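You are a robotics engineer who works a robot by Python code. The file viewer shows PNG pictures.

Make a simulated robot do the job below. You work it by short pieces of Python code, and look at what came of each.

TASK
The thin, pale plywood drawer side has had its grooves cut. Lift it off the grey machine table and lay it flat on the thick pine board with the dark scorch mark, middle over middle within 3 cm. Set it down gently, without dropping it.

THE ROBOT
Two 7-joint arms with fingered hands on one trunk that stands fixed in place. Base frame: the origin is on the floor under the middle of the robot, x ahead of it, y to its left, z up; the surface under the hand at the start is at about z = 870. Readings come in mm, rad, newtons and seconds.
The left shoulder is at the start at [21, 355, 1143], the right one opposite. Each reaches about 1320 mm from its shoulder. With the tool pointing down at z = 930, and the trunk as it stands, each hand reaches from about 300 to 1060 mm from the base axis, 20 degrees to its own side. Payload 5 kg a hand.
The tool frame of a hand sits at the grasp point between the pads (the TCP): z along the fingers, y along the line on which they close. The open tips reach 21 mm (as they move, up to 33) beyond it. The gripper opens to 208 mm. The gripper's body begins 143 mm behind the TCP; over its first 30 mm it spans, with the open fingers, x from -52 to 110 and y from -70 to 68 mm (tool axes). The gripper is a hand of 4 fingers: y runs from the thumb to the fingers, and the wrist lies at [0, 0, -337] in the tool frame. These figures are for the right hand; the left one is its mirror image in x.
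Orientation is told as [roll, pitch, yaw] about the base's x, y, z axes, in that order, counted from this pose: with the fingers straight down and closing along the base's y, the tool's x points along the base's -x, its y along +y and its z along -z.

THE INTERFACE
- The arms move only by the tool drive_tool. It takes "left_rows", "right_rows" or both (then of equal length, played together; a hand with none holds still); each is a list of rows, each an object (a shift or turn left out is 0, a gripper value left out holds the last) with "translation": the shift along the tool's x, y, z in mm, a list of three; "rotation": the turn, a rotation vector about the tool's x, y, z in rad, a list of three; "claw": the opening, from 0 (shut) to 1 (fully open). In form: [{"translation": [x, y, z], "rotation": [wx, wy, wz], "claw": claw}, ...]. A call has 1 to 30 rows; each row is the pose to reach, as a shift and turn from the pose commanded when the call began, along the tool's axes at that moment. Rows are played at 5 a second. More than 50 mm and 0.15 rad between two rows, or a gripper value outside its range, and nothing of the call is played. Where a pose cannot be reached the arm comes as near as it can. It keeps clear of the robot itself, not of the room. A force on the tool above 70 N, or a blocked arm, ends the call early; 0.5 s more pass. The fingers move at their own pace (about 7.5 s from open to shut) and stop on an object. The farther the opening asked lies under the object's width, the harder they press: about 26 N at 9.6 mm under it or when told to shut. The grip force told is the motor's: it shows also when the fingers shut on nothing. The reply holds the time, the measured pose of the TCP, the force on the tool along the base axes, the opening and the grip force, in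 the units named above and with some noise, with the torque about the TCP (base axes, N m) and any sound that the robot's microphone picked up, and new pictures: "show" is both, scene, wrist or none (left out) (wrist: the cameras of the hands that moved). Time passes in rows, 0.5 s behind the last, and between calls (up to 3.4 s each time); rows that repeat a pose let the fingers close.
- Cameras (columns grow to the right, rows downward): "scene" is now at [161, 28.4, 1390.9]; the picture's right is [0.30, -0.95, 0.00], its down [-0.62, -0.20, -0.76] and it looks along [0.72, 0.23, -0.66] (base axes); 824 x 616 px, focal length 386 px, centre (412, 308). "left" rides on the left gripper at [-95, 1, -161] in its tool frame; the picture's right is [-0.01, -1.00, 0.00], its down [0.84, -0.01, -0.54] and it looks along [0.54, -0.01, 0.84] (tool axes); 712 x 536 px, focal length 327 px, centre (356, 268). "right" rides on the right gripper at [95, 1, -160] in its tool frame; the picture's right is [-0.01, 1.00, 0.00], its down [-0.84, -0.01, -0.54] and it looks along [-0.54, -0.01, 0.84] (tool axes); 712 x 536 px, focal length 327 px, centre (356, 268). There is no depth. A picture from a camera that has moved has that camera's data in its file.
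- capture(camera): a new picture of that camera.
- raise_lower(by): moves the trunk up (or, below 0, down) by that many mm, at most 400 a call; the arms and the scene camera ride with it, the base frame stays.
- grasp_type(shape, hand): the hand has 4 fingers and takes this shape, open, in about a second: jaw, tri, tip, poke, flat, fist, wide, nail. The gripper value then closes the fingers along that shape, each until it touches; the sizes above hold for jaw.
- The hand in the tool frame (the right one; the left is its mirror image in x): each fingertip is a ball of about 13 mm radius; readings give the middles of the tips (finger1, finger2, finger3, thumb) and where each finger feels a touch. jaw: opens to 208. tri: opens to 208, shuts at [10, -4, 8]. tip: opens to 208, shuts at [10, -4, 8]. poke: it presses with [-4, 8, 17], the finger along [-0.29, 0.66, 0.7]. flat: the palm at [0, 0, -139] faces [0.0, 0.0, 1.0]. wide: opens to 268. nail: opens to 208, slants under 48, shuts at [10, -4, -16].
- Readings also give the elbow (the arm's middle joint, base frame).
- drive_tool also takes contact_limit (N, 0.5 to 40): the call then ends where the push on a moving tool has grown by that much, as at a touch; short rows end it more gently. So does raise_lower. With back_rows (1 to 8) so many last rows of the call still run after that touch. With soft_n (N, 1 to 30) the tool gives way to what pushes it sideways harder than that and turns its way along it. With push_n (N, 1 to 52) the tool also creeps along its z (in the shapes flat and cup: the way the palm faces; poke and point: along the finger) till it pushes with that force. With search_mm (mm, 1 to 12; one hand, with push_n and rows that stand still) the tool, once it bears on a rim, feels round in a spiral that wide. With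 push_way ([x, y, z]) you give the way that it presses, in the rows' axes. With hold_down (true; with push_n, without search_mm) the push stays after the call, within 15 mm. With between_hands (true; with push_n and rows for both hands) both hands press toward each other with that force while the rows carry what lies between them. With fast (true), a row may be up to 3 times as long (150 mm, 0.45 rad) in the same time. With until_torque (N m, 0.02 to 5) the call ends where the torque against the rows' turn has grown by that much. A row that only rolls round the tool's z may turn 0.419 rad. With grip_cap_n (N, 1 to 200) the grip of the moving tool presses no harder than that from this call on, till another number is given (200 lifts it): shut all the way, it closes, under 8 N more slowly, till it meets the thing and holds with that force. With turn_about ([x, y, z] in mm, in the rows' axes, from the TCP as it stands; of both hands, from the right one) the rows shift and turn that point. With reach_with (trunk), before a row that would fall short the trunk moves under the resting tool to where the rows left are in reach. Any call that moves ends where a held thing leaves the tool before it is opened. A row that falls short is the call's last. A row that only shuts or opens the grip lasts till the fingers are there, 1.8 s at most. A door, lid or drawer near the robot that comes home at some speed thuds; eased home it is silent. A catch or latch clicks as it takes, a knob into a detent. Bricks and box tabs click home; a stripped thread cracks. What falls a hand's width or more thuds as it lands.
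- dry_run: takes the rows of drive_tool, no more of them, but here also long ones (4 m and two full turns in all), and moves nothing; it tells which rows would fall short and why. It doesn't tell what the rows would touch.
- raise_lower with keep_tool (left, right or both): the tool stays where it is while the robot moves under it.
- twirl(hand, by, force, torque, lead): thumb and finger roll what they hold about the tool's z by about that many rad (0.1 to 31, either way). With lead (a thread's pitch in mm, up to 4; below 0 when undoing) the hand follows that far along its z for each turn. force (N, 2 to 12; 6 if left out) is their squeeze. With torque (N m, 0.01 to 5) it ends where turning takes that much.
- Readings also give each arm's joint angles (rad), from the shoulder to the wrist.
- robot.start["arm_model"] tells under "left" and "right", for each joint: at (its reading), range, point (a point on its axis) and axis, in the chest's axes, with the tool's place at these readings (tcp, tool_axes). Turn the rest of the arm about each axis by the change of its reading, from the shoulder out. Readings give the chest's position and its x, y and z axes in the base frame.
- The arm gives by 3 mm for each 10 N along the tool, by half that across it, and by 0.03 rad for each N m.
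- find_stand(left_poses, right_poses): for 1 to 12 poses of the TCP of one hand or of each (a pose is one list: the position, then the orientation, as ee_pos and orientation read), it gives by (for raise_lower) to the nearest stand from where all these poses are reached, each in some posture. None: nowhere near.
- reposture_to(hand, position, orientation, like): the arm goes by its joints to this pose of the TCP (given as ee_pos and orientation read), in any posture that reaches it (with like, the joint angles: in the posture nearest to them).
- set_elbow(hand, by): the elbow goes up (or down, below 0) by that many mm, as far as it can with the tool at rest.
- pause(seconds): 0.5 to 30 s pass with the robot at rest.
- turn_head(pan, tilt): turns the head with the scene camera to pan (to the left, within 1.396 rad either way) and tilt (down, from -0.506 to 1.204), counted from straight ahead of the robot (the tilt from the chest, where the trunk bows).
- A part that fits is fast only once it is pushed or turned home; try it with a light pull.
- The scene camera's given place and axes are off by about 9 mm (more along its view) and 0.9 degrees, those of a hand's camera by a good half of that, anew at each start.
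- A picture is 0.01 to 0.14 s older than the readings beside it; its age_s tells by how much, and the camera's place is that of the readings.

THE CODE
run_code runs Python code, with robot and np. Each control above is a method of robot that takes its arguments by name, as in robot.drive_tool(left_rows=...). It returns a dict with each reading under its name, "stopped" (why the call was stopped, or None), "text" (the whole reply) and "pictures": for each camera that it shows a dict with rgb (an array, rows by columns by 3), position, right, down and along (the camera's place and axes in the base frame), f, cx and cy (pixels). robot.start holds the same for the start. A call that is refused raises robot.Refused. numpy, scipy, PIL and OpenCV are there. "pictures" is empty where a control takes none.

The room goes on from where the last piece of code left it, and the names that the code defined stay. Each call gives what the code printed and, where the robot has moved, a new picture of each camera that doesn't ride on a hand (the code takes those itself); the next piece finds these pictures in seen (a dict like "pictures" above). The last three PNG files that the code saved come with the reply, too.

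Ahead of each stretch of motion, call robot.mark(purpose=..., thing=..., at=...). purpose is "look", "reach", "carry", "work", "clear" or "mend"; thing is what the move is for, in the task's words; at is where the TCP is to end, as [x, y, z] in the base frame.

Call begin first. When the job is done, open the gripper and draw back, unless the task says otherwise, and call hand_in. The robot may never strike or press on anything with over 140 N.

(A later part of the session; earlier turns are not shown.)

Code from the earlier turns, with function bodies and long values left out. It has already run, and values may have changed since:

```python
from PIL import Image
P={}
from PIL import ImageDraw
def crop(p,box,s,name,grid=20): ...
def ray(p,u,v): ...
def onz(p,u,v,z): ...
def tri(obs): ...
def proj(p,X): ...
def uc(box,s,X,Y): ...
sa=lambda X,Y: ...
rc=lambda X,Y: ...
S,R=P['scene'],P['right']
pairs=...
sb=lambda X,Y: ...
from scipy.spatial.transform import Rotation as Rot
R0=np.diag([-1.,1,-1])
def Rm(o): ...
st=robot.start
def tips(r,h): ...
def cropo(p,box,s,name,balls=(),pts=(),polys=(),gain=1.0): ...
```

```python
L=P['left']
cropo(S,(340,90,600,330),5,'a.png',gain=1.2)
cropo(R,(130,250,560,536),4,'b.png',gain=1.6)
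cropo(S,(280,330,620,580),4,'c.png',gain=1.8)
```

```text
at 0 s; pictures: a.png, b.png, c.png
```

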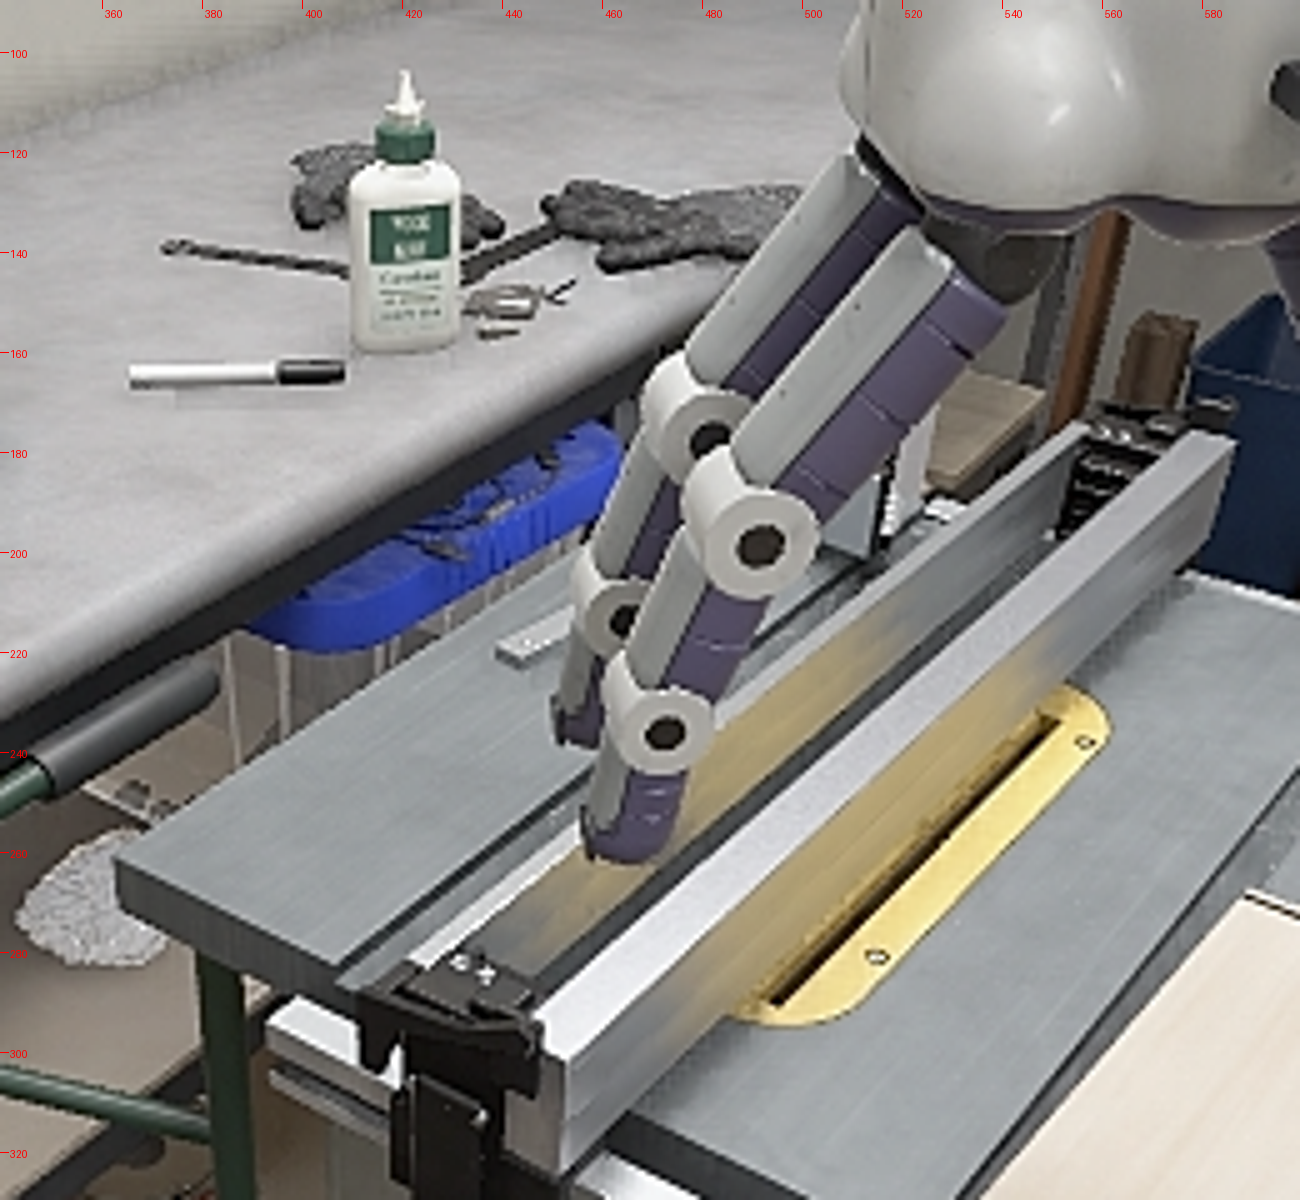

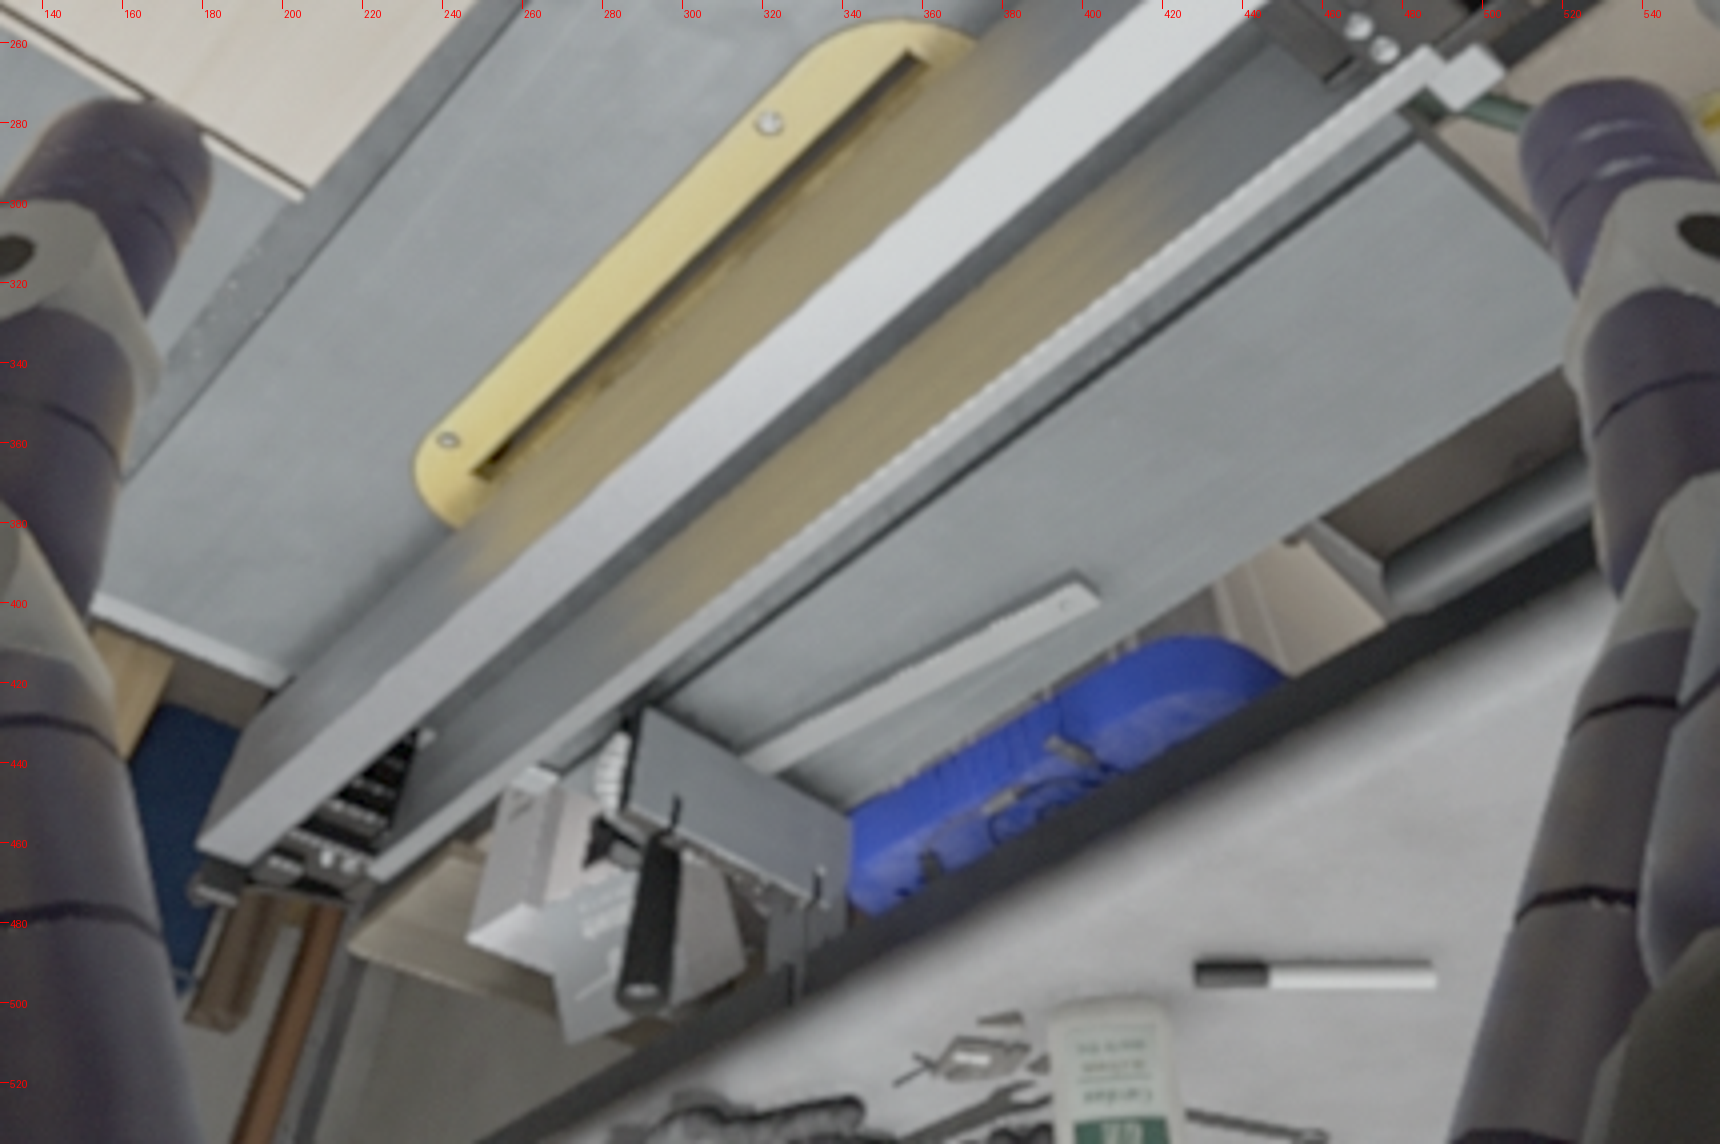

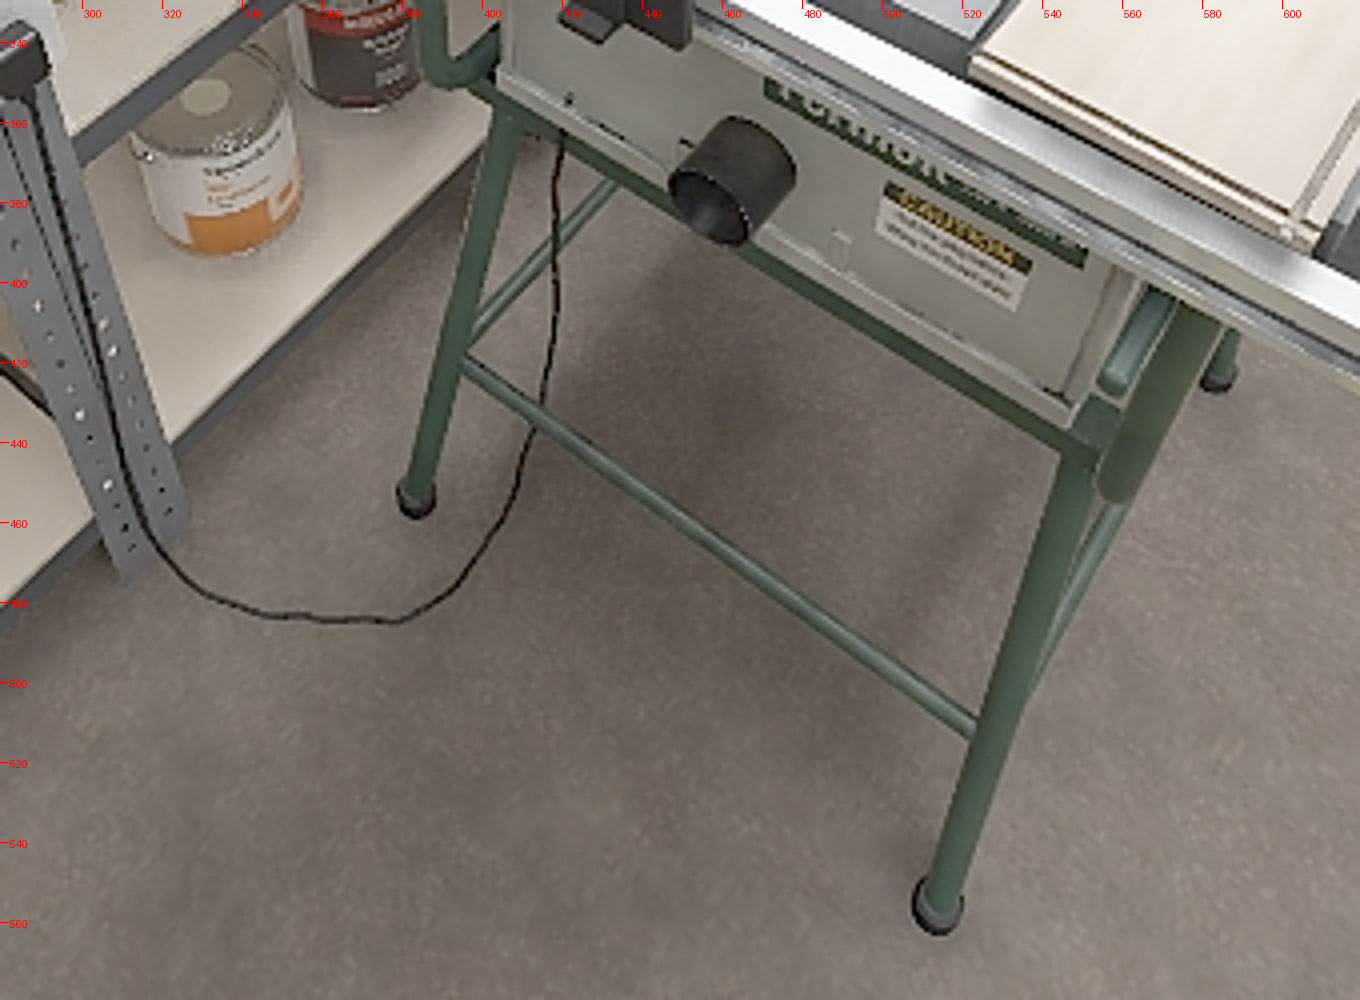

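```python
cropo(L,(340,0,712,180),4,'a.png',gain=1.8)
cropo(R,(260,0,600,220),4,'b.png',gain=2.2)
cropo(S,(0,230,260,440),5,'c.png',gain=1.0)
```

```text
at 0 s; pictures: a.png, b.png, c.png
```

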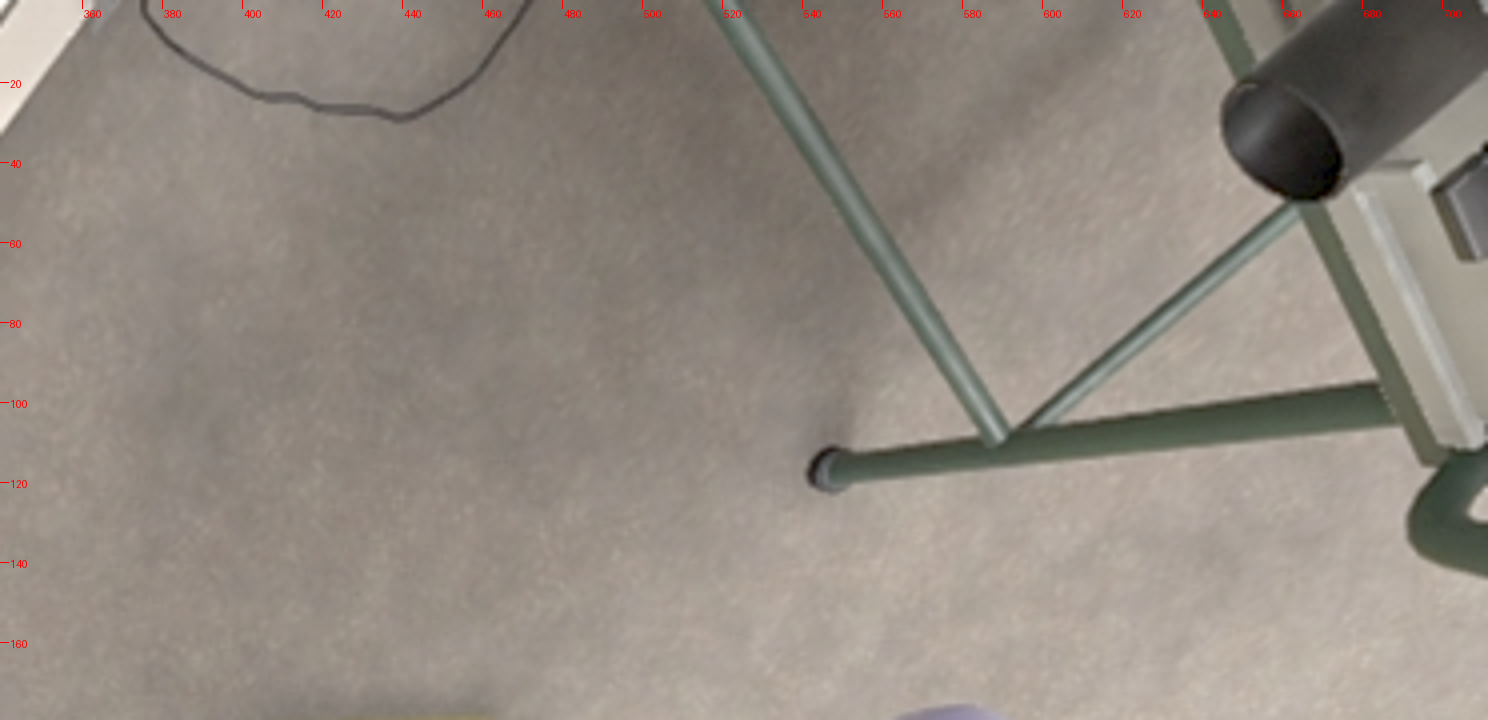

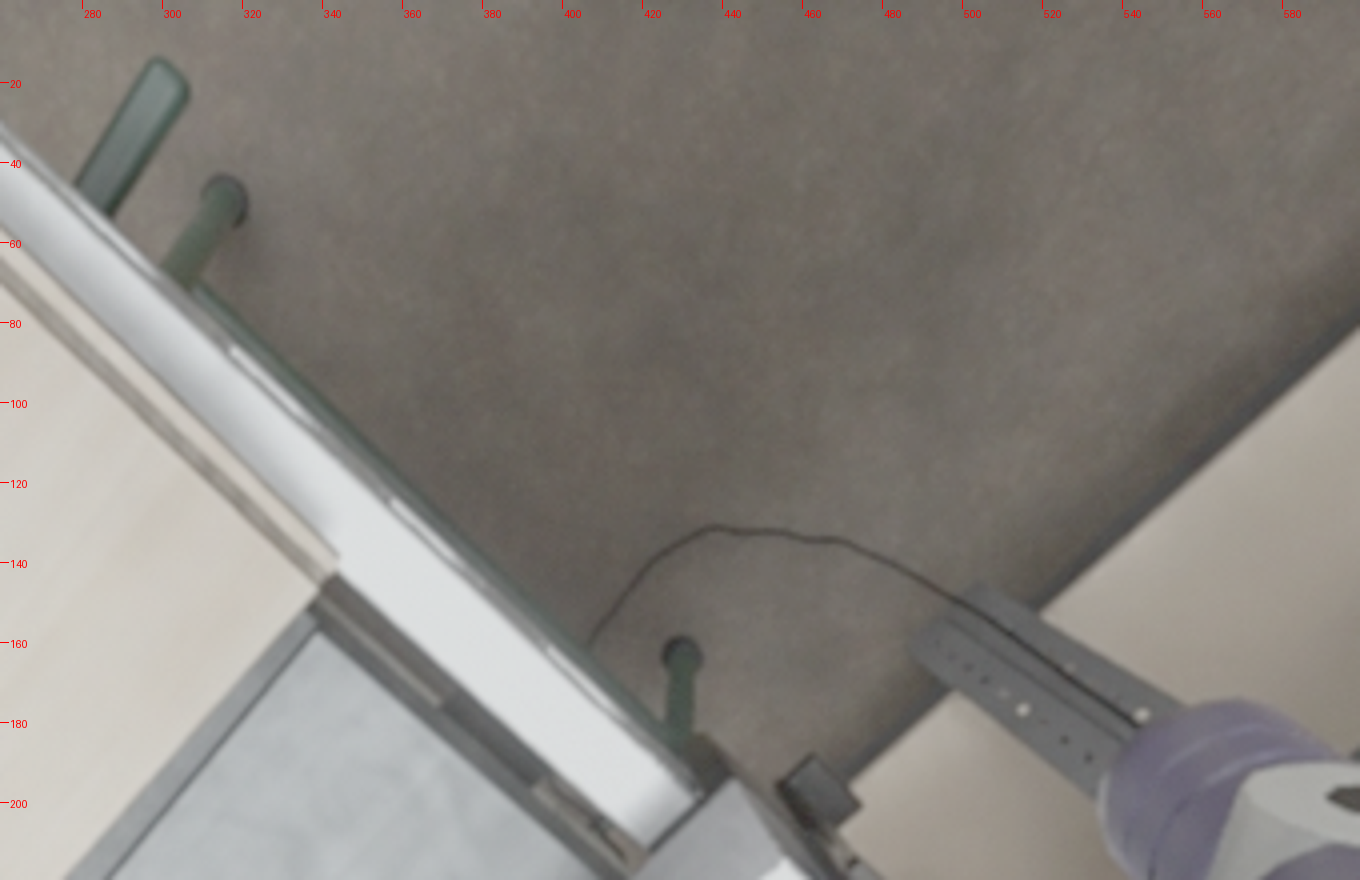

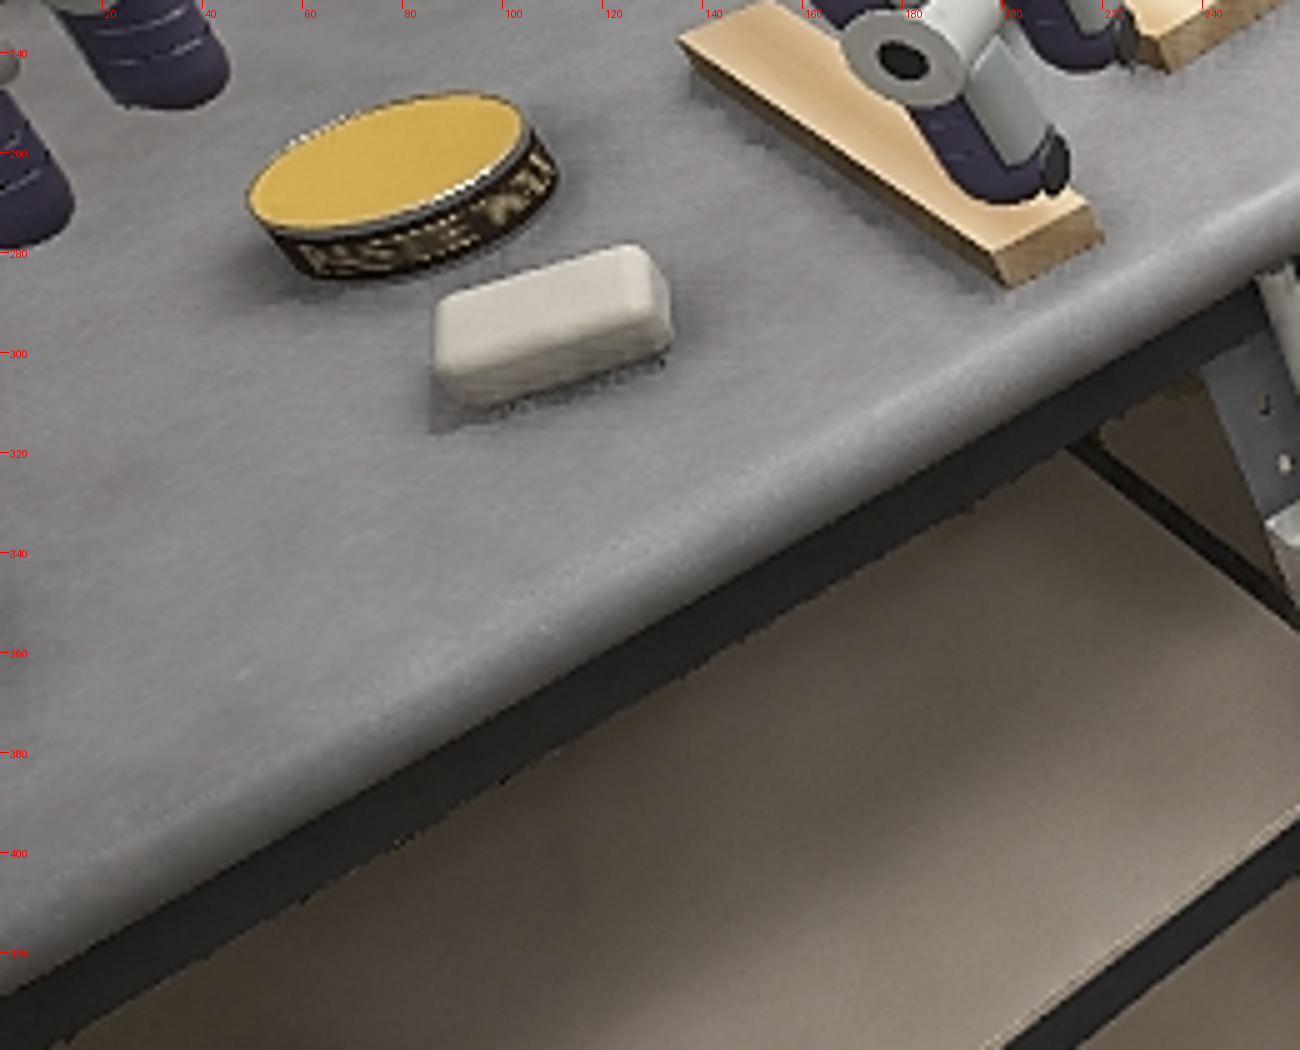

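```python
from scipy.optimize import least_squares
V={'S0':('scene',S,st),'R0':('right',R,st),'L0':('left',L,st)}
OBS=[] # (view,point,u,v,sigma)
def add(view,box,s,d,sig=0.7):
    for k,(X,Y) in d.items(): OBS.append((view,k,*uc(box,s,X,Y),sig))
add('S0',(500,240),7,{'pNL':(160,733),'pNR':(768,1045),'pFL':(628,195),'pFR':(1142,385),'tR':(815,1025),'tslot':(160,697),'tscr1':(108,290)})
add('R0',(100,0),4,{'pNL':(982,556),'pNR':(490,83),'pFL':(420,1202),'tR':(420,160),'tslot':(958,633),'tscr1':(888,1123)})
add('S0',(340,90),5,{'tscr2':(1085,742),'mk1':(130,377),'mk2':(276,373),'mk3':(346,371),'fs1':(461,963),'fs2':(485,974),'fenceN':(567,1061),'fenceF':(1233,441),'bit':(498,333),'drill':(178,247),'bar':(516,647),'tslot2':(333,985)})
add('R0',(130,250),4,{'tscr2':(447,440),'mk1':(1435,977),'mk2':(1269,975),'mk3':(1194,974),'fs1':(1383,50),'fs2':(1358,27),'fenceF':(197,846),'bit':(1002,1018),'drill':(1309,1137),'bar':(1066,604),'tslot2':(1421,143)})
add('R0',(60,140),3,{'fenceN':(1190,225)})
add('S0',(280,330),4,{'foot1':(938,908),'foot2':(416,498),'cord':(399,621),'pipe':(709,206),'join':(978,733)},1.0)
add('L0',(340,0),4,{'foot1':(829,470),'cord':(402,119),'pipe':(1282,141),'join':(998,442)},1.0)
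add('R0',(260,0),4,{'foot1':(225,200),'foot2':(682,656),'cord':(715,527)},1.0)
# finger joint discs: (view,hand,xsign,ysign,side,which,u,v)
DISC=[('S0','right',1,1,1,0,472.5,236.2),('S0','right',1,1,1,1,491.8,198.3),('S0','right',1,-1,1,0,643.7,229),('S0','right',-1,-1,1,0,621.7,207.7),
('S0','left',1,-1,1,0,180.2,241.7),('S0','left',1,-1,1,1,141.7,200.7),('S0','left',-1,-1,1,0,198.8,215.8),('S0','left',-1,1,1,0,9.8,223.3),
('R0','right',1,-1,1,0,69,208),('R0','right',-1,-1,1,0,127,314.5),('R0','right',1,1,1,0,605.8,200.2),('R0','right',1,1,1,1,662.5,264.5),('R0','right',-1,1,1,0,560,308.8),
('L0','left',-1,1,-1,0,93,194.5),('L0','left',-1,1,-1,1,33,253.5),('L0','left',1,1,-1,0,141,302),('L0','left',-1,-1,-1,0,620.5,201),('L0','left',1,-1,-1,0,568.5,307.5)]
PLANES={'table':['tR','tslot','tscr1','tscr2','tslot2'],'ply':['pNL','pNR','pFL','pFR'],'mk':['mk1','mk2','mk3'],'feet':['foot1','foot2']}
ZP={'tslot':(870,5),'foot1':(15,10),'cord':(4,10)}
CI={'scene':0,'left':1,'right':2}
def corr(p,e):
    M=np.array([p['right'],p['down'],p['along']]).T
    U,_,Vt=np.linalg.svd(M);M=U@Vt
    M2=M@Rot.from_rotvec(e[3:]).as_matrix()
    q=dict(p);q['position']=np.array(p['position'])+M@e[:3];q['right'],q['down'],q['along']=M2.T
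    q['cx']=p['cx']-0.5;q['cy']=p['cy']-0.5
    return q
INIT={}
def ba(verbose=True):
    global E,PT,CV,DP
    names=sorted({o[1] for o in OBS}); ix={n:i for i,n in enumerate(names)}
    X0=[]
    for n in names:
        ob=[(V[o[0]][1],o[2],o[3]) for o in OBS if o[1]==n]
        X0.append(onz(*ob[0],INIT[n]) if n in INIT else tri(ob)[0] if len(ob)>1 else onz(*ob[0],882))
    x0=np.r_[np.zeros(18),[13,115,-22,15,100,-68],np.ravel(X0)]
    def res(x):
        e=x[:18].reshape(3,6);dp=x[18:24].reshape(2,3);X=x[24:].reshape(-1,3)
        cv={k:corr(v[1],e[CI[v[0]]]) for k,v in V.items()}
        r=[]
        for v,n,u,w,s in OBS: r+=list((proj(cv[v],X[ix[n]])-[u,w])/s)
        for v,h,xs,ys,sd,wh,u,w in DISC:
            rd=V[v][2]; t=np.array([xs*29+sd*dp[wh,0],ys*dp[wh,1],dp[wh,2]])
            r+=list((proj(cv[v],np.array(rd[h+'_ee_pos'])+Rm(rd[h+'_orientation'])@t)-[u,w])/(0.8 if v[0]=='S' else 1.5))
        r+=list(e[0]/[5,5,8,.01,.01,.01])+list(e[1]/[3,3,4.5,.006,.006,.006])+list(e[2]/[3,3,4.5,.006,.006,.006])
        for pl in PLANES.values():
            z=np.array([X[ix[n],2] for n in pl]); r+=list((z-z.mean())/0.5)
        for n,(z,s) in ZP.items(): r.append((X[ix[n],2]-z)/s)
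        return np.array(r)
    so=least_squares(res,x0,x_scale='jac',loss='soft_l1',f_scale=2)
    x=so.x;E=x[:18].reshape(3,6);DP=x[18:24];PT={n:x[24:].reshape(-1,3)[ix[n]] for n in names}
    CV={k:corr(v[1],E[CI[v[0]]]) for k,v in V.items()}
    sd=np.sqrt(np.diag(np.linalg.pinv(so.jac.T@so.jac)))
    if verbose:
        print('cost',so.cost,len(so.fun));print(E[:,:3],np.degrees(E[:,3:]),DP)
        for n in names: print(n,PT[n],sd[24:].reshape(-1,3)[ix[n]],[ (o[0],np.round(proj(CV[o[0]],PT[n])-o[2:4],1).tolist()) for o in OBS if o[1]==n])
        print(so.fun[2*len(OBS):2*len(OBS)+2*len(DISC)])
ba()
```

```text
cost 22.295077830552643 169
[[-1.1 -1.6 -0.5]
 [-0.1  0.1  1.5]
 [ 7.9 -1.6  2.7]] [[-1.  -0.6  0.2]
 [-0.1 -0.2 -0.1]
 [-0.5  0.3 -0. ]] [ 14.  112.3 -26.1  15.6  94.5 -77.6]
bar [1069.9  239.6  876.2] [7.8 3.4 6.1] [('S0', [0.1, 0.1]), ('R0', [0.0, 0.1])]
bit [1370.9  331.3  925.2] [16.1  6.1  7.6] [('S0', [0.0, 0.3]), ('R0', [0.0, 0.2])]
cord [693.3 336.    6.2] [4.2 3.  7.5] [('S0', [-0.1, 0.2]), ('L0', [0.1, -0.2]), ('R0', [-0.1, -0.1])]
drill [1474.5  593.9  920.5] [15.5  8.9  7.2] [('S0', [-0.0, 0.4]), ('R0', [-0.0, 0.3])]
fenceF [1323.4 -112.9  928.9] [55.5  7.  23.8] [('S0', [0.2, 0.1]), ('R0', [0.1, 0.1])]
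fenceN [678.9 123.3 937.7] [2.1 1.3 3.3] [('S0', [-0.1, -0.0]), ('R0', [-0.0, -0.0])]
foot1 [ 614.1 -146.    11.1] [3.9 3.3 7.3] [('S0', [0.1, -0.3]), ('L0', [-0.1, 0.1]), ('R0', [0.0, -0.2])]
foot2 [804.7 361.2  11.1] [5.2 3.9 7.3] [('S0', [0.1, -0.1]), ('R0', [0.1, -0.1])]
fs1 [723.6 175.  936.5] [2.3 1.6 3.5] [('S0', [0.0, 0.0]), ('R0', [0.0, 0.0])]
fs2 [719.4 164.2 936.5] [2.3 1.6 3.5] [('S0', [0.1, 0.2]), ('R0', [0.1, 0.1])]
join [ 661.8 -133.   223.7] [4.1 3.8 9.1] [('S0', [0.0, -0.0]), ('L0', [-0.1, 0.0])]
mk1 [1231.   527.2  929.7] [7.6 4.9 5. ] [('S0', [-0.1, -0.3]), ('R0', [-0.1, -0.2])]
mk2 [1261.   442.1  929.6] [7.9 4.3 5. ] [('S0', [0.2, -0.0]), ('R0', [0.2, 0.0])]
mk3 [1274.3  402.6  929.7] [8.1 3.9 5. ] [('S0', [-0.2, 0.2]), ('R0', [-0.1, 0.1])]
pFL [ 935.1 -124.4  889.8] [3.2 1.5 3. ] [('S0', [-0.3, -0.6]), ('R0', [-0.2, -0.3])]
pFR [ 879.  -262.9  889.9] [3.9 2.2 3. ] [('S0', [-0.0, 0.0])]
pNL [658.2  -9.9 889.9] [1.9 1.  3. ] [('S0', [0.2, 0.2]), ('R0', [0.1, 0.1])]
pNR [ 602.3 -147.8  889.9] [1.8 1.2 3. ] [('S0', [-0.7, 0.1]), ('R0', [-0.4, -0.0])]
pipe [737.6 108.5 640. ] [2.9 2.3 4.8] [('S0', [0.1, -0.1]), ('L0', [-0.0, 0.0])]
tR [ 623.6 -164.9  876.8] [1.8 1.3 2.9] [('S0', [0.5, 0.2]), ('R0', [0.3, 0.1])]
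tscr1 [853.2  23.9 876.8] [2.6 1.2 2.9] [('S0', [-0.1, 0.2]), ('R0', [-0.0, 0.1])]
tscr2 [1058.3  -54.   876.8] [3.9 1.6 2.9] [('S0', [-0.0, 0.3]), ('R0', [-0.0, 0.1])]
tslot [683.   -8.9 876.8] [2.  1.1 2.9] [('S0', [-0.2, 0.5]), ('R0', [-0.1, 0.2])]
tslot2 [777.7 246.  876.7] [2.5 1.7 2.9] [('S0', [-0.1, -3.4]), ('R0', [-0.1, -0.8])]
[ 0.5 -0.5  0.3  0.2 -0.9 -0.4  0.7 -0.   0.2 -0.2  0.2 -0.3 -0.9  0.6
 -0.   0.2  1.1  0.1 -1.3 -0.8  0.2  0.6 -0.   0.1  0.4 -0.5  0.3  0.2
 -0.  -0.1 -0.5 -0.1 -0.5  0.4  1.  -0.5]
at 0 s; pictures: none, as the robot has not moved
```

```python
OBS[:]=[o for o in OBS if o[1]!='tslot2']; PLANES['table'].remove('tslot2'); ba(False)
print({k:PT[k] for k in PLANES['ply']+['tR','mk1','drill']})
c=CV['S0']
for k,a,z in [('A1',sb(855,472),948),('A2',sb(1098,320),948),('A1b',sb(866,522),921),('A2b',sb(1112,366),921),('A3',sb(455,225),948),('A4',sb(690,198),948),('B1',sb(180,477),941),('B2',sb(305,420),941),('B3',sb(752,705),941),('B4',sb(620,772),941),('B4b',sb(645,823),921),('brushtip',sb(1030,130),965),('bristle',sb(1262,200),921),('cloth',sb(925,213),921)]:
    print(k,onz(c,*a,z))
pc=np.mean([PT[k] for k in PLANES['ply']],0); d=PT['pFL']+PT['pFR']-PT['pNL']-PT['pNR']; print(pc,np.arctan2(d[1],d[0]))
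```

```text
{'pNL': array([658.1,  -9.9, 889.7]), 'pNR': array([ 602.2, -147.7,  889.8]), 'pFL': array([ 934.7, -124.3,  889.7]), 'pFR': array([ 878.8, -262.8,  889.7]), 'tR': array([ 623.4, -164.7,  877.3]), 'mk1': array([1232.1,  527.8,  928.3]), 'drill': array([1476.2,  594.7,  918.7])}
A1 [733.  629.9 948. ]
A2 [838.9 612.5 948. ]
A1b [743.1 643.6 921. ]
A2b [853.  624.4 921. ]
A3 [831.7 874.2 948. ]
A4 [874.  807.3 948. ]
B1 [676.5 843.4 941. ]
B2 [716.1 832.6 941. ]
B3 [628.7 588.4 941. ]
B4 [592.2 602.6 941. ]
B4b [594.1 605.  921. ]
brushtip [928. 695. 965.]
bristle [979.8 641.2 921. ]
cloth [932.9 759.3 921. ]
[ 768.4 -136.2  889.7] -0.3932512978542415
at 0 s; pictures: none, as the robot has not moved
```

```python
from scipy.spatial.transform import Slerp
from scipy.interpolate import PchipInterpolator, CubicSpline
CMD={h:(np.array(st[h+'_ee_pos']),Rm(st[h+'_orientation'])) for h in('left','right')}
def torows(h,poses,claws=None,base=None):
    p0,Rr=base or CMD[h]; rows=[]
    for i,(p,o) in enumerate(poses):
        r={'translation':(Rr.T@(np.array(p,float)-p0)).tolist(),'rotation':Rot.from_matrix(Rr.T@Rm(o)).as_rotvec().tolist()}
        if claws is not None: r['claw']=float(claws[i])
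        rows.append(r)
    return rows
lp=[([600,200,1125],[0,0,0]),([768,-136,1010],[0,0,-.393]),([768,-136,905],[0,0,-.393]),([768,-136,1050],[0,0,-.393]),([760,300,1080],[0,0,.4]),([845,755,1060],[0,0,1.2]),([845,755,970],[0,0,1.2])]
print(robot.dry_run(left_rows=torows('left',lp),right_rows=torows('right',[([600,-300,1120],[0,0,0])]+[([540,-480,1130],[0,0,-0.2])]*6))['text'])
print(robot.find_stand(left_poses=[list(p)+list(o) for p,o in lp])['text'])
print(robot.find_stand(right_poses=[[768,-136,905,0,0,-.393],[845,755,970,0,0,1.2]])['text'])
```

```text
left hand would fall short: row 2, 3, 4, 5 (row 2: joint 2 at its end (1 is at the shoulder); short by 377.0 mm and 0.384 rad; another posture of the arm reaches the last pose; with reach_with the robot looks for a place from which the rows are in reach)
left fingertips at the last pose, as now bent (base frame): [[747.0, 823.0, 961.0], [726.0, 769.0, 961.0], [944.0, 684.0, 961.0], [965.0, 738.0, 961.0]]
right fingertips at the last pose, as now bent (base frame): [[533.0, -361.0, 1121.0], [590.0, -373.0, 1121.0], [544.0, -600.0, 1121.0], [487.0, -589.0, 1122.0]]
by: None
by: None
at 0 s; pictures: scene
```

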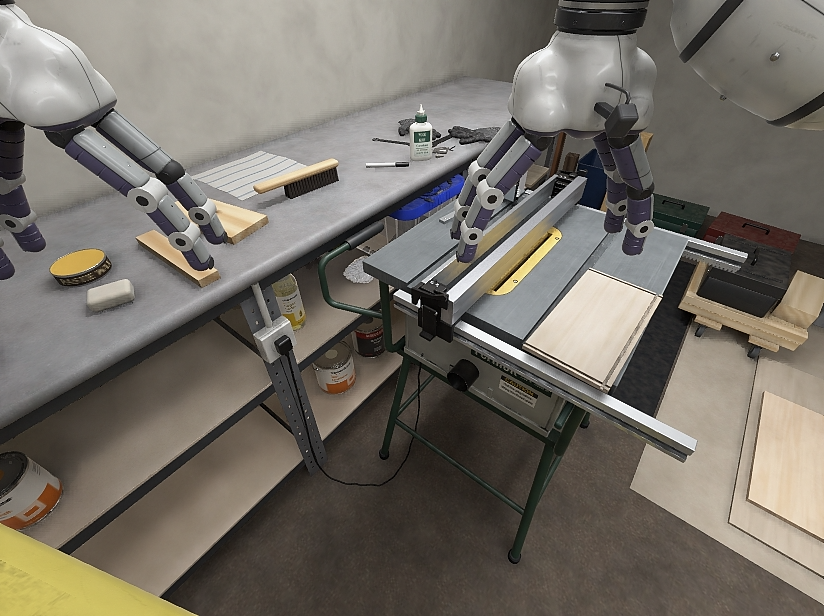

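```python
AM=st['arm_model']
CH=np.array(st['chest position']);CA=np.array(st['chest axes']).T
def fk(h,q,full=False,ch=None):
    m=AM[h];Rr=np.eye(3);t=np.zeros(3);pts=[]
    for i in range(7):
        a=np.array(m['axis'][i]);a=a/np.linalg.norm(a);p=np.array(m['point'][i])
        pts.append(Rr@p+t)
        Ri=Rot.from_rotvec(a*(q[i]-m['at'][i])).as_matrix()
        t=Rr@(p-Ri@p)+t;Rr=Rr@Ri
    c=CH if ch is None else ch
    pos=c+CA@(Rr@np.array(m['tcp'])+t);Ro=CA@Rr@np.array(m['tool_axes']).T
    if full: return pos,Ro,np.array([c+CA@p for p in pts])
    return pos,Ro
def ik(h,p,o,q0,w=0.5,ch=None):
    rg=np.array(AM[h]['range']);Rt=Rm(o)
    def f(q):
        a,b=fk(h,q,ch=ch);return np.r_[a-p,300*Rot.from_matrix(Rt.T@b).as_rotvec(),w*(q-q0)]
    s=least_squares(f,np.clip(q0,rg[:,0]+1e-3,rg[:,1]-1e-3),bounds=(rg[:,0],rg[:,1]),max_nfev=60)
    return s.x,np.linalg.norm(s.fun[:6])
np.set_printoptions(precision=2,suppress=True,linewidth=160)
print(fk('left',st['left_joint angles'],True),fk('right',st['right_joint angles'],True))
rng=np.random.default_rng(0)
for p,o in [([768,-136,905],[0,0,-.393]),([845,755,970],[0,0,1.2])]:
    print(p,robot.find_stand(left_poses=[p+o])['text'])
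    rg=np.array(AM['left']['range'])
    for i in range(24):
        q,e=ik('left',np.array(p),o,rng.uniform(rg[:,0],rg[:,1]))
        if e<30: print(q,round(e,1),fk('left',q,True)[2][3])
```

```text
(array([ 436.08,  515.55, 1131.19]), array([[-0.93, -0.37, -0.  ],
       [-0.37,  0.93, -0.  ],
       [ 0.  , -0.  , -1.  ]]), array([[  21.4 ,  268.9 , 1143.04],
       [  21.4 ,  355.6 , 1143.04],
       [  10.06,  470.83, 1242.85],
       [  18.64,  734.21, 1486.13],
       [ 162.96,  678.83, 1498.23],
       [ 436.55,  515.69, 1468.39],
       [ 436.46,  515.65, 1413.39]])) (array([ 675.72,   -0.26, 1102.2 ]), array([[-0.93, -0.37,  0.  ],
       [-0.37,  0.93, -0.  ],
       [-0.  , -0.  , -1.  ]]), array([[  21.4 , -268.3 , 1143.04],
       [  21.4 , -355.  , 1143.04],
       [ 170.76, -377.84, 1166.53],
       [ 522.05, -397.33, 1236.37],
       [ 594.99, -277.99, 1303.36],
       [ 675.36,    0.16, 1439.3 ],
       [ 675.44,    0.09, 1384.3 ]]))
[768, -136, 905] by: None
[ 2.02 -0.21 -2.18  0.98  2.34 -1.31  2.12] 0.1 [ 475.08  221.84 1336.3 ]
[ 1.57 -0.12 -1.32  0.98 -1.71  1.78 -0.87] 0.0 [ 522.61  256.69 1151.47]
[ 1.82 -0.12 -1.79  0.98 -1.23  1.51 -0.9 ] 0.0 [ 509.5   258.42 1258.71]
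[ 1.82 -0.12 -1.77  0.98  1.9  -1.52  2.25] 0.0 [ 510.32  259.1  1255.76]
[ 1.83 -0.12 -1.8   0.98 -1.22  1.5  -0.9 ] 0.0 [ 508.96  257.98 1260.58]
[ 1.63 -0.11 -1.43  0.98  1.54 -1.71  2.28] 0.1 [ 522.5   261.72 1176.97]
[845, 755, 970] by: 0.0
[ 1.98  0.11  2.09  0.81  0.89  1.48 -1.15] 0.0 [ 490.5   444.08 1325.19]
[-1.03  2.43  0.64  0.81 -0.9   1.49 -0.49] 0.0 [ 381.2   669.88 1324.25]
[ 1.47  0.74 -0.78  0.81 -2.17  2.01 -0.47] 0.0 [ 415.12  680.88 1127.34]
[-1.15  2.35  1.03  0.81  1.94 -1.6   2.72] 0.0 [ 377.72  695.49 1279.33]
[-1.07  2.4   0.78  0.81 -1.02  1.53 -0.46] 0.1 [ 378.92  681.29 1307.86]
[ 1.71  0.06  1.42  0.81 -1.57 -1.76  1.89] 0.0 [ 522.54  422.51 1216.82]
[ 1.47  0.74 -0.78  0.81  0.97 -2.01  2.67] 0.0 [ 415.03  680.99 1127.44]
[-0.95  2.57  0.24  0.81  2.61 -1.38  2.53] 0.0 [ 394.66  625.85 1363.74]
[ 1.98  0.11  2.09  0.81  0.89  1.48 -1.15] 0.0 [ 490.61  443.94 1324.96]
[ 1.71  0.83 -1.43  0.81  1.47 -1.81  2.75] 0.0 [ 388.16  706.86 1199.28]
[ 1.49  0.16  0.86  0.81  2.17  2.01 -1.17] 0.0 [ 520.61  463.34 1127.29]
[ 1.75  0.06  1.53  0.81  1.46  1.72 -1.25] 0.0 [ 519.72  420.83 1235.15]
[ 1.9   0.82 -1.88  0.81 -1.36  1.67 -0.4 ] 0.0 [ 379.19  703.63 1252.24]
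[ 1.8   0.83 -1.64  0.81  1.62 -1.75  2.75] 0.0 [ 382.96  707.44 1223.97]
[-0.95  2.57  0.24  0.81  2.61 -1.38  2.53] 0.0 [ 394.67  625.85 1363.72]
[ 2.06  0.17  2.33  0.81  0.64  1.41 -1.07] 0.1 [ 472.78  468.75 1354.01]
at 0 s; pictures: scene
```

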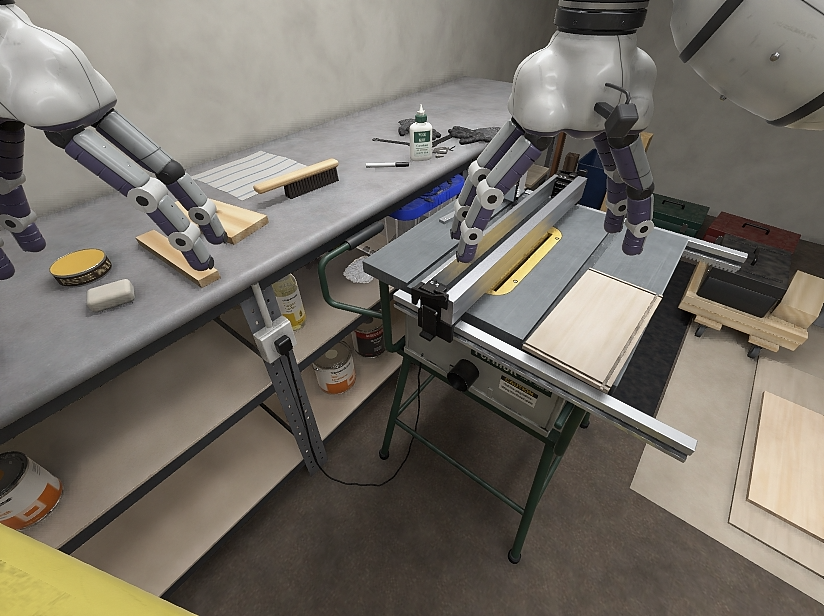

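```python
print(robot.find_stand(left_poses=[[768,-136,905,0,0,-.393]],right_poses=[[540,-520,1130,0,0,-0.2]])['text'])
print(robot.find_stand(right_poses=[[768,136,905,0,0,.393]])['text'])
print(robot.dry_run(right_rows=torows('right',[([768,136,1050],[0,0,.393]),([768,136,905],[0,0,.393])]))['text'])
for y in [400,300,200,100,0]:
    print(y,robot.find_stand(left_poses=[[768,y,905,0,0,-.393]])['text'])
q0=np.array(st['left_joint angles'])
qn=np.array([1.82,-0.12,-1.79,0.98,-1.23,1.51,-0.9])
for p,o in [([768,-136,1040],[0,0,-.393]),([720,100,1100],[0,0,-.2]),([650,300,1130],[0,0,0])]:
    q1,e=ik('left',np.array(p),o,qn);print(p,q1,e)
    for s in np.linspace(0,1,9):
        a,b,pp=fk('left',q0+(q1-q0)*s,True);print('  ',s,a,b[:,2],pp[3])
```

```text
by: None
by: 0.0
every row is in reach
right fingertips at the last pose, as now bent (base frame): [[695.0, 231.0, 896.0], [749.0, 254.0, 896.0], [838.0, 39.0, 896.0], [784.0, 16.0, 897.0]]
400 by: 0.0
300 by: 0.0
200 by: 0.0
100 by: 0.0
0 by: -400.0
[768, -136, 1040] [ 1.95 -0.16 -1.72  0.85 -1.16  1.66 -0.96] 0.0005447745956519642
   0.0 [ 436.08  515.55 1131.19] [-0. -0. -1.] [  18.64  734.21 1486.13]
   0.125 [ 477.55  597.22 1120.73] [ 0.13 -0.3  -0.94] [ -11.77  822.96 1346.85]
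   0.25 [ 536.65  623.79 1062.6 ] [ 0.18 -0.55 -0.81] [  27.85  863.37 1199.54]
   0.375 [620.3  568.51 995.57] [ 0.12 -0.73 -0.68] [ 129.55  851.4  1083.41]
   0.5 [705.48 436.86 955.5 ] [-0.02 -0.8  -0.6 ] [ 266.15  788.95 1027.41]
   0.625 [761.27 262.8  950.95] [-0.19 -0.76 -0.62] [ 399.92  683.49 1041.65]
   0.75 [777.52  91.2  967.59] [-0.29 -0.59 -0.75] [ 494.4   546.78 1114.99]
   0.875 [772.   -44.22 993.89] [-0.24 -0.32 -0.92] [ 525.21  393.29 1219.31]
   1.0 [ 768. -136. 1040.] [-0.  0. -1.] [ 486.65  238.26 1318.65]
[720, 100, 1100] [ 2.07  0.33 -1.73  1.39 -1.11  1.67 -0.73] 0.0008409179552346468
   0.0 [ 436.08  515.55 1131.19] [-0. -0. -1.] [  18.64  734.21 1486.13]
   0.125 [ 451.63  582.69 1122.59] [ 0.1  -0.24 -0.97] [ -24.98  809.63 1372.75]
   0.25 [ 484.47  603.1  1083.71] [ 0.15 -0.45 -0.88] [  -9.08  854.16 1250.61]
   0.375 [ 539.54  567.13 1041.78] [ 0.12 -0.61 -0.78] [  62.69  864.83 1150.02]
   0.5 [ 602.87  481.14 1018.91] [ 0.02 -0.69 -0.72] [ 172.36  841.42 1095.5 ]
   0.625 [ 654.52  365.58 1020.33] [-0.1  -0.67 -0.74] [ 292.63  786.41 1099.45]
   0.75 [ 684.95  248.25 1037.31] [-0.17 -0.53 -0.83] [ 394.24  704.58 1159.47]
   0.875 [ 701.61  154.81 1061.69] [-0.15 -0.3  -0.94] [ 453.38  602.32 1259.61]
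   1.0 [ 720.  100. 1100.] [-0.  0. -1.] [ 457.23  486.97 1375.11]
[650, 300, 1130] [ 2.18  0.71 -1.76  1.68 -1.09  1.74 -0.6 ] 0.0012657612878574657
   0.0 [ 436.08  515.55 1131.19] [-0. -0. -1.] [  18.64  734.21 1486.13]
   0.125 [ 433.55  580.34 1125.99] [ 0.08 -0.19 -0.98] [ -35.79  798.2  1391.83]
   0.25 [ 446.06  604.67 1095.6 ] [ 0.13 -0.36 -0.92] [ -39.49  841.96 1287.32]
   0.375 [ 479.32  585.92 1061.59] [ 0.12 -0.5  -0.86] [   6.18  863.45 1197.08]
   0.5 [ 524.87  531.42 1041.4 ] [ 0.06 -0.58 -0.81] [  88.74  862.09 1142.14]
   0.625 [ 569.03  456.7  1041.05] [-0.03 -0.57 -0.82] [ 187.67  838.67 1135.28]
   0.75 [ 603.18  381.54 1057.07] [-0.09 -0.46 -0.88] [ 279.32  795.24 1178.5 ]
   0.875 [ 628.27  324.92 1085.37] [-0.08 -0.27 -0.96] [ 342.16  734.78 1263.05]
   1.0 [ 650.  300. 1130.] [-0.  0. -1.] [ 361.25  660.82 1371.96]
at 0 s; pictures: scene
```

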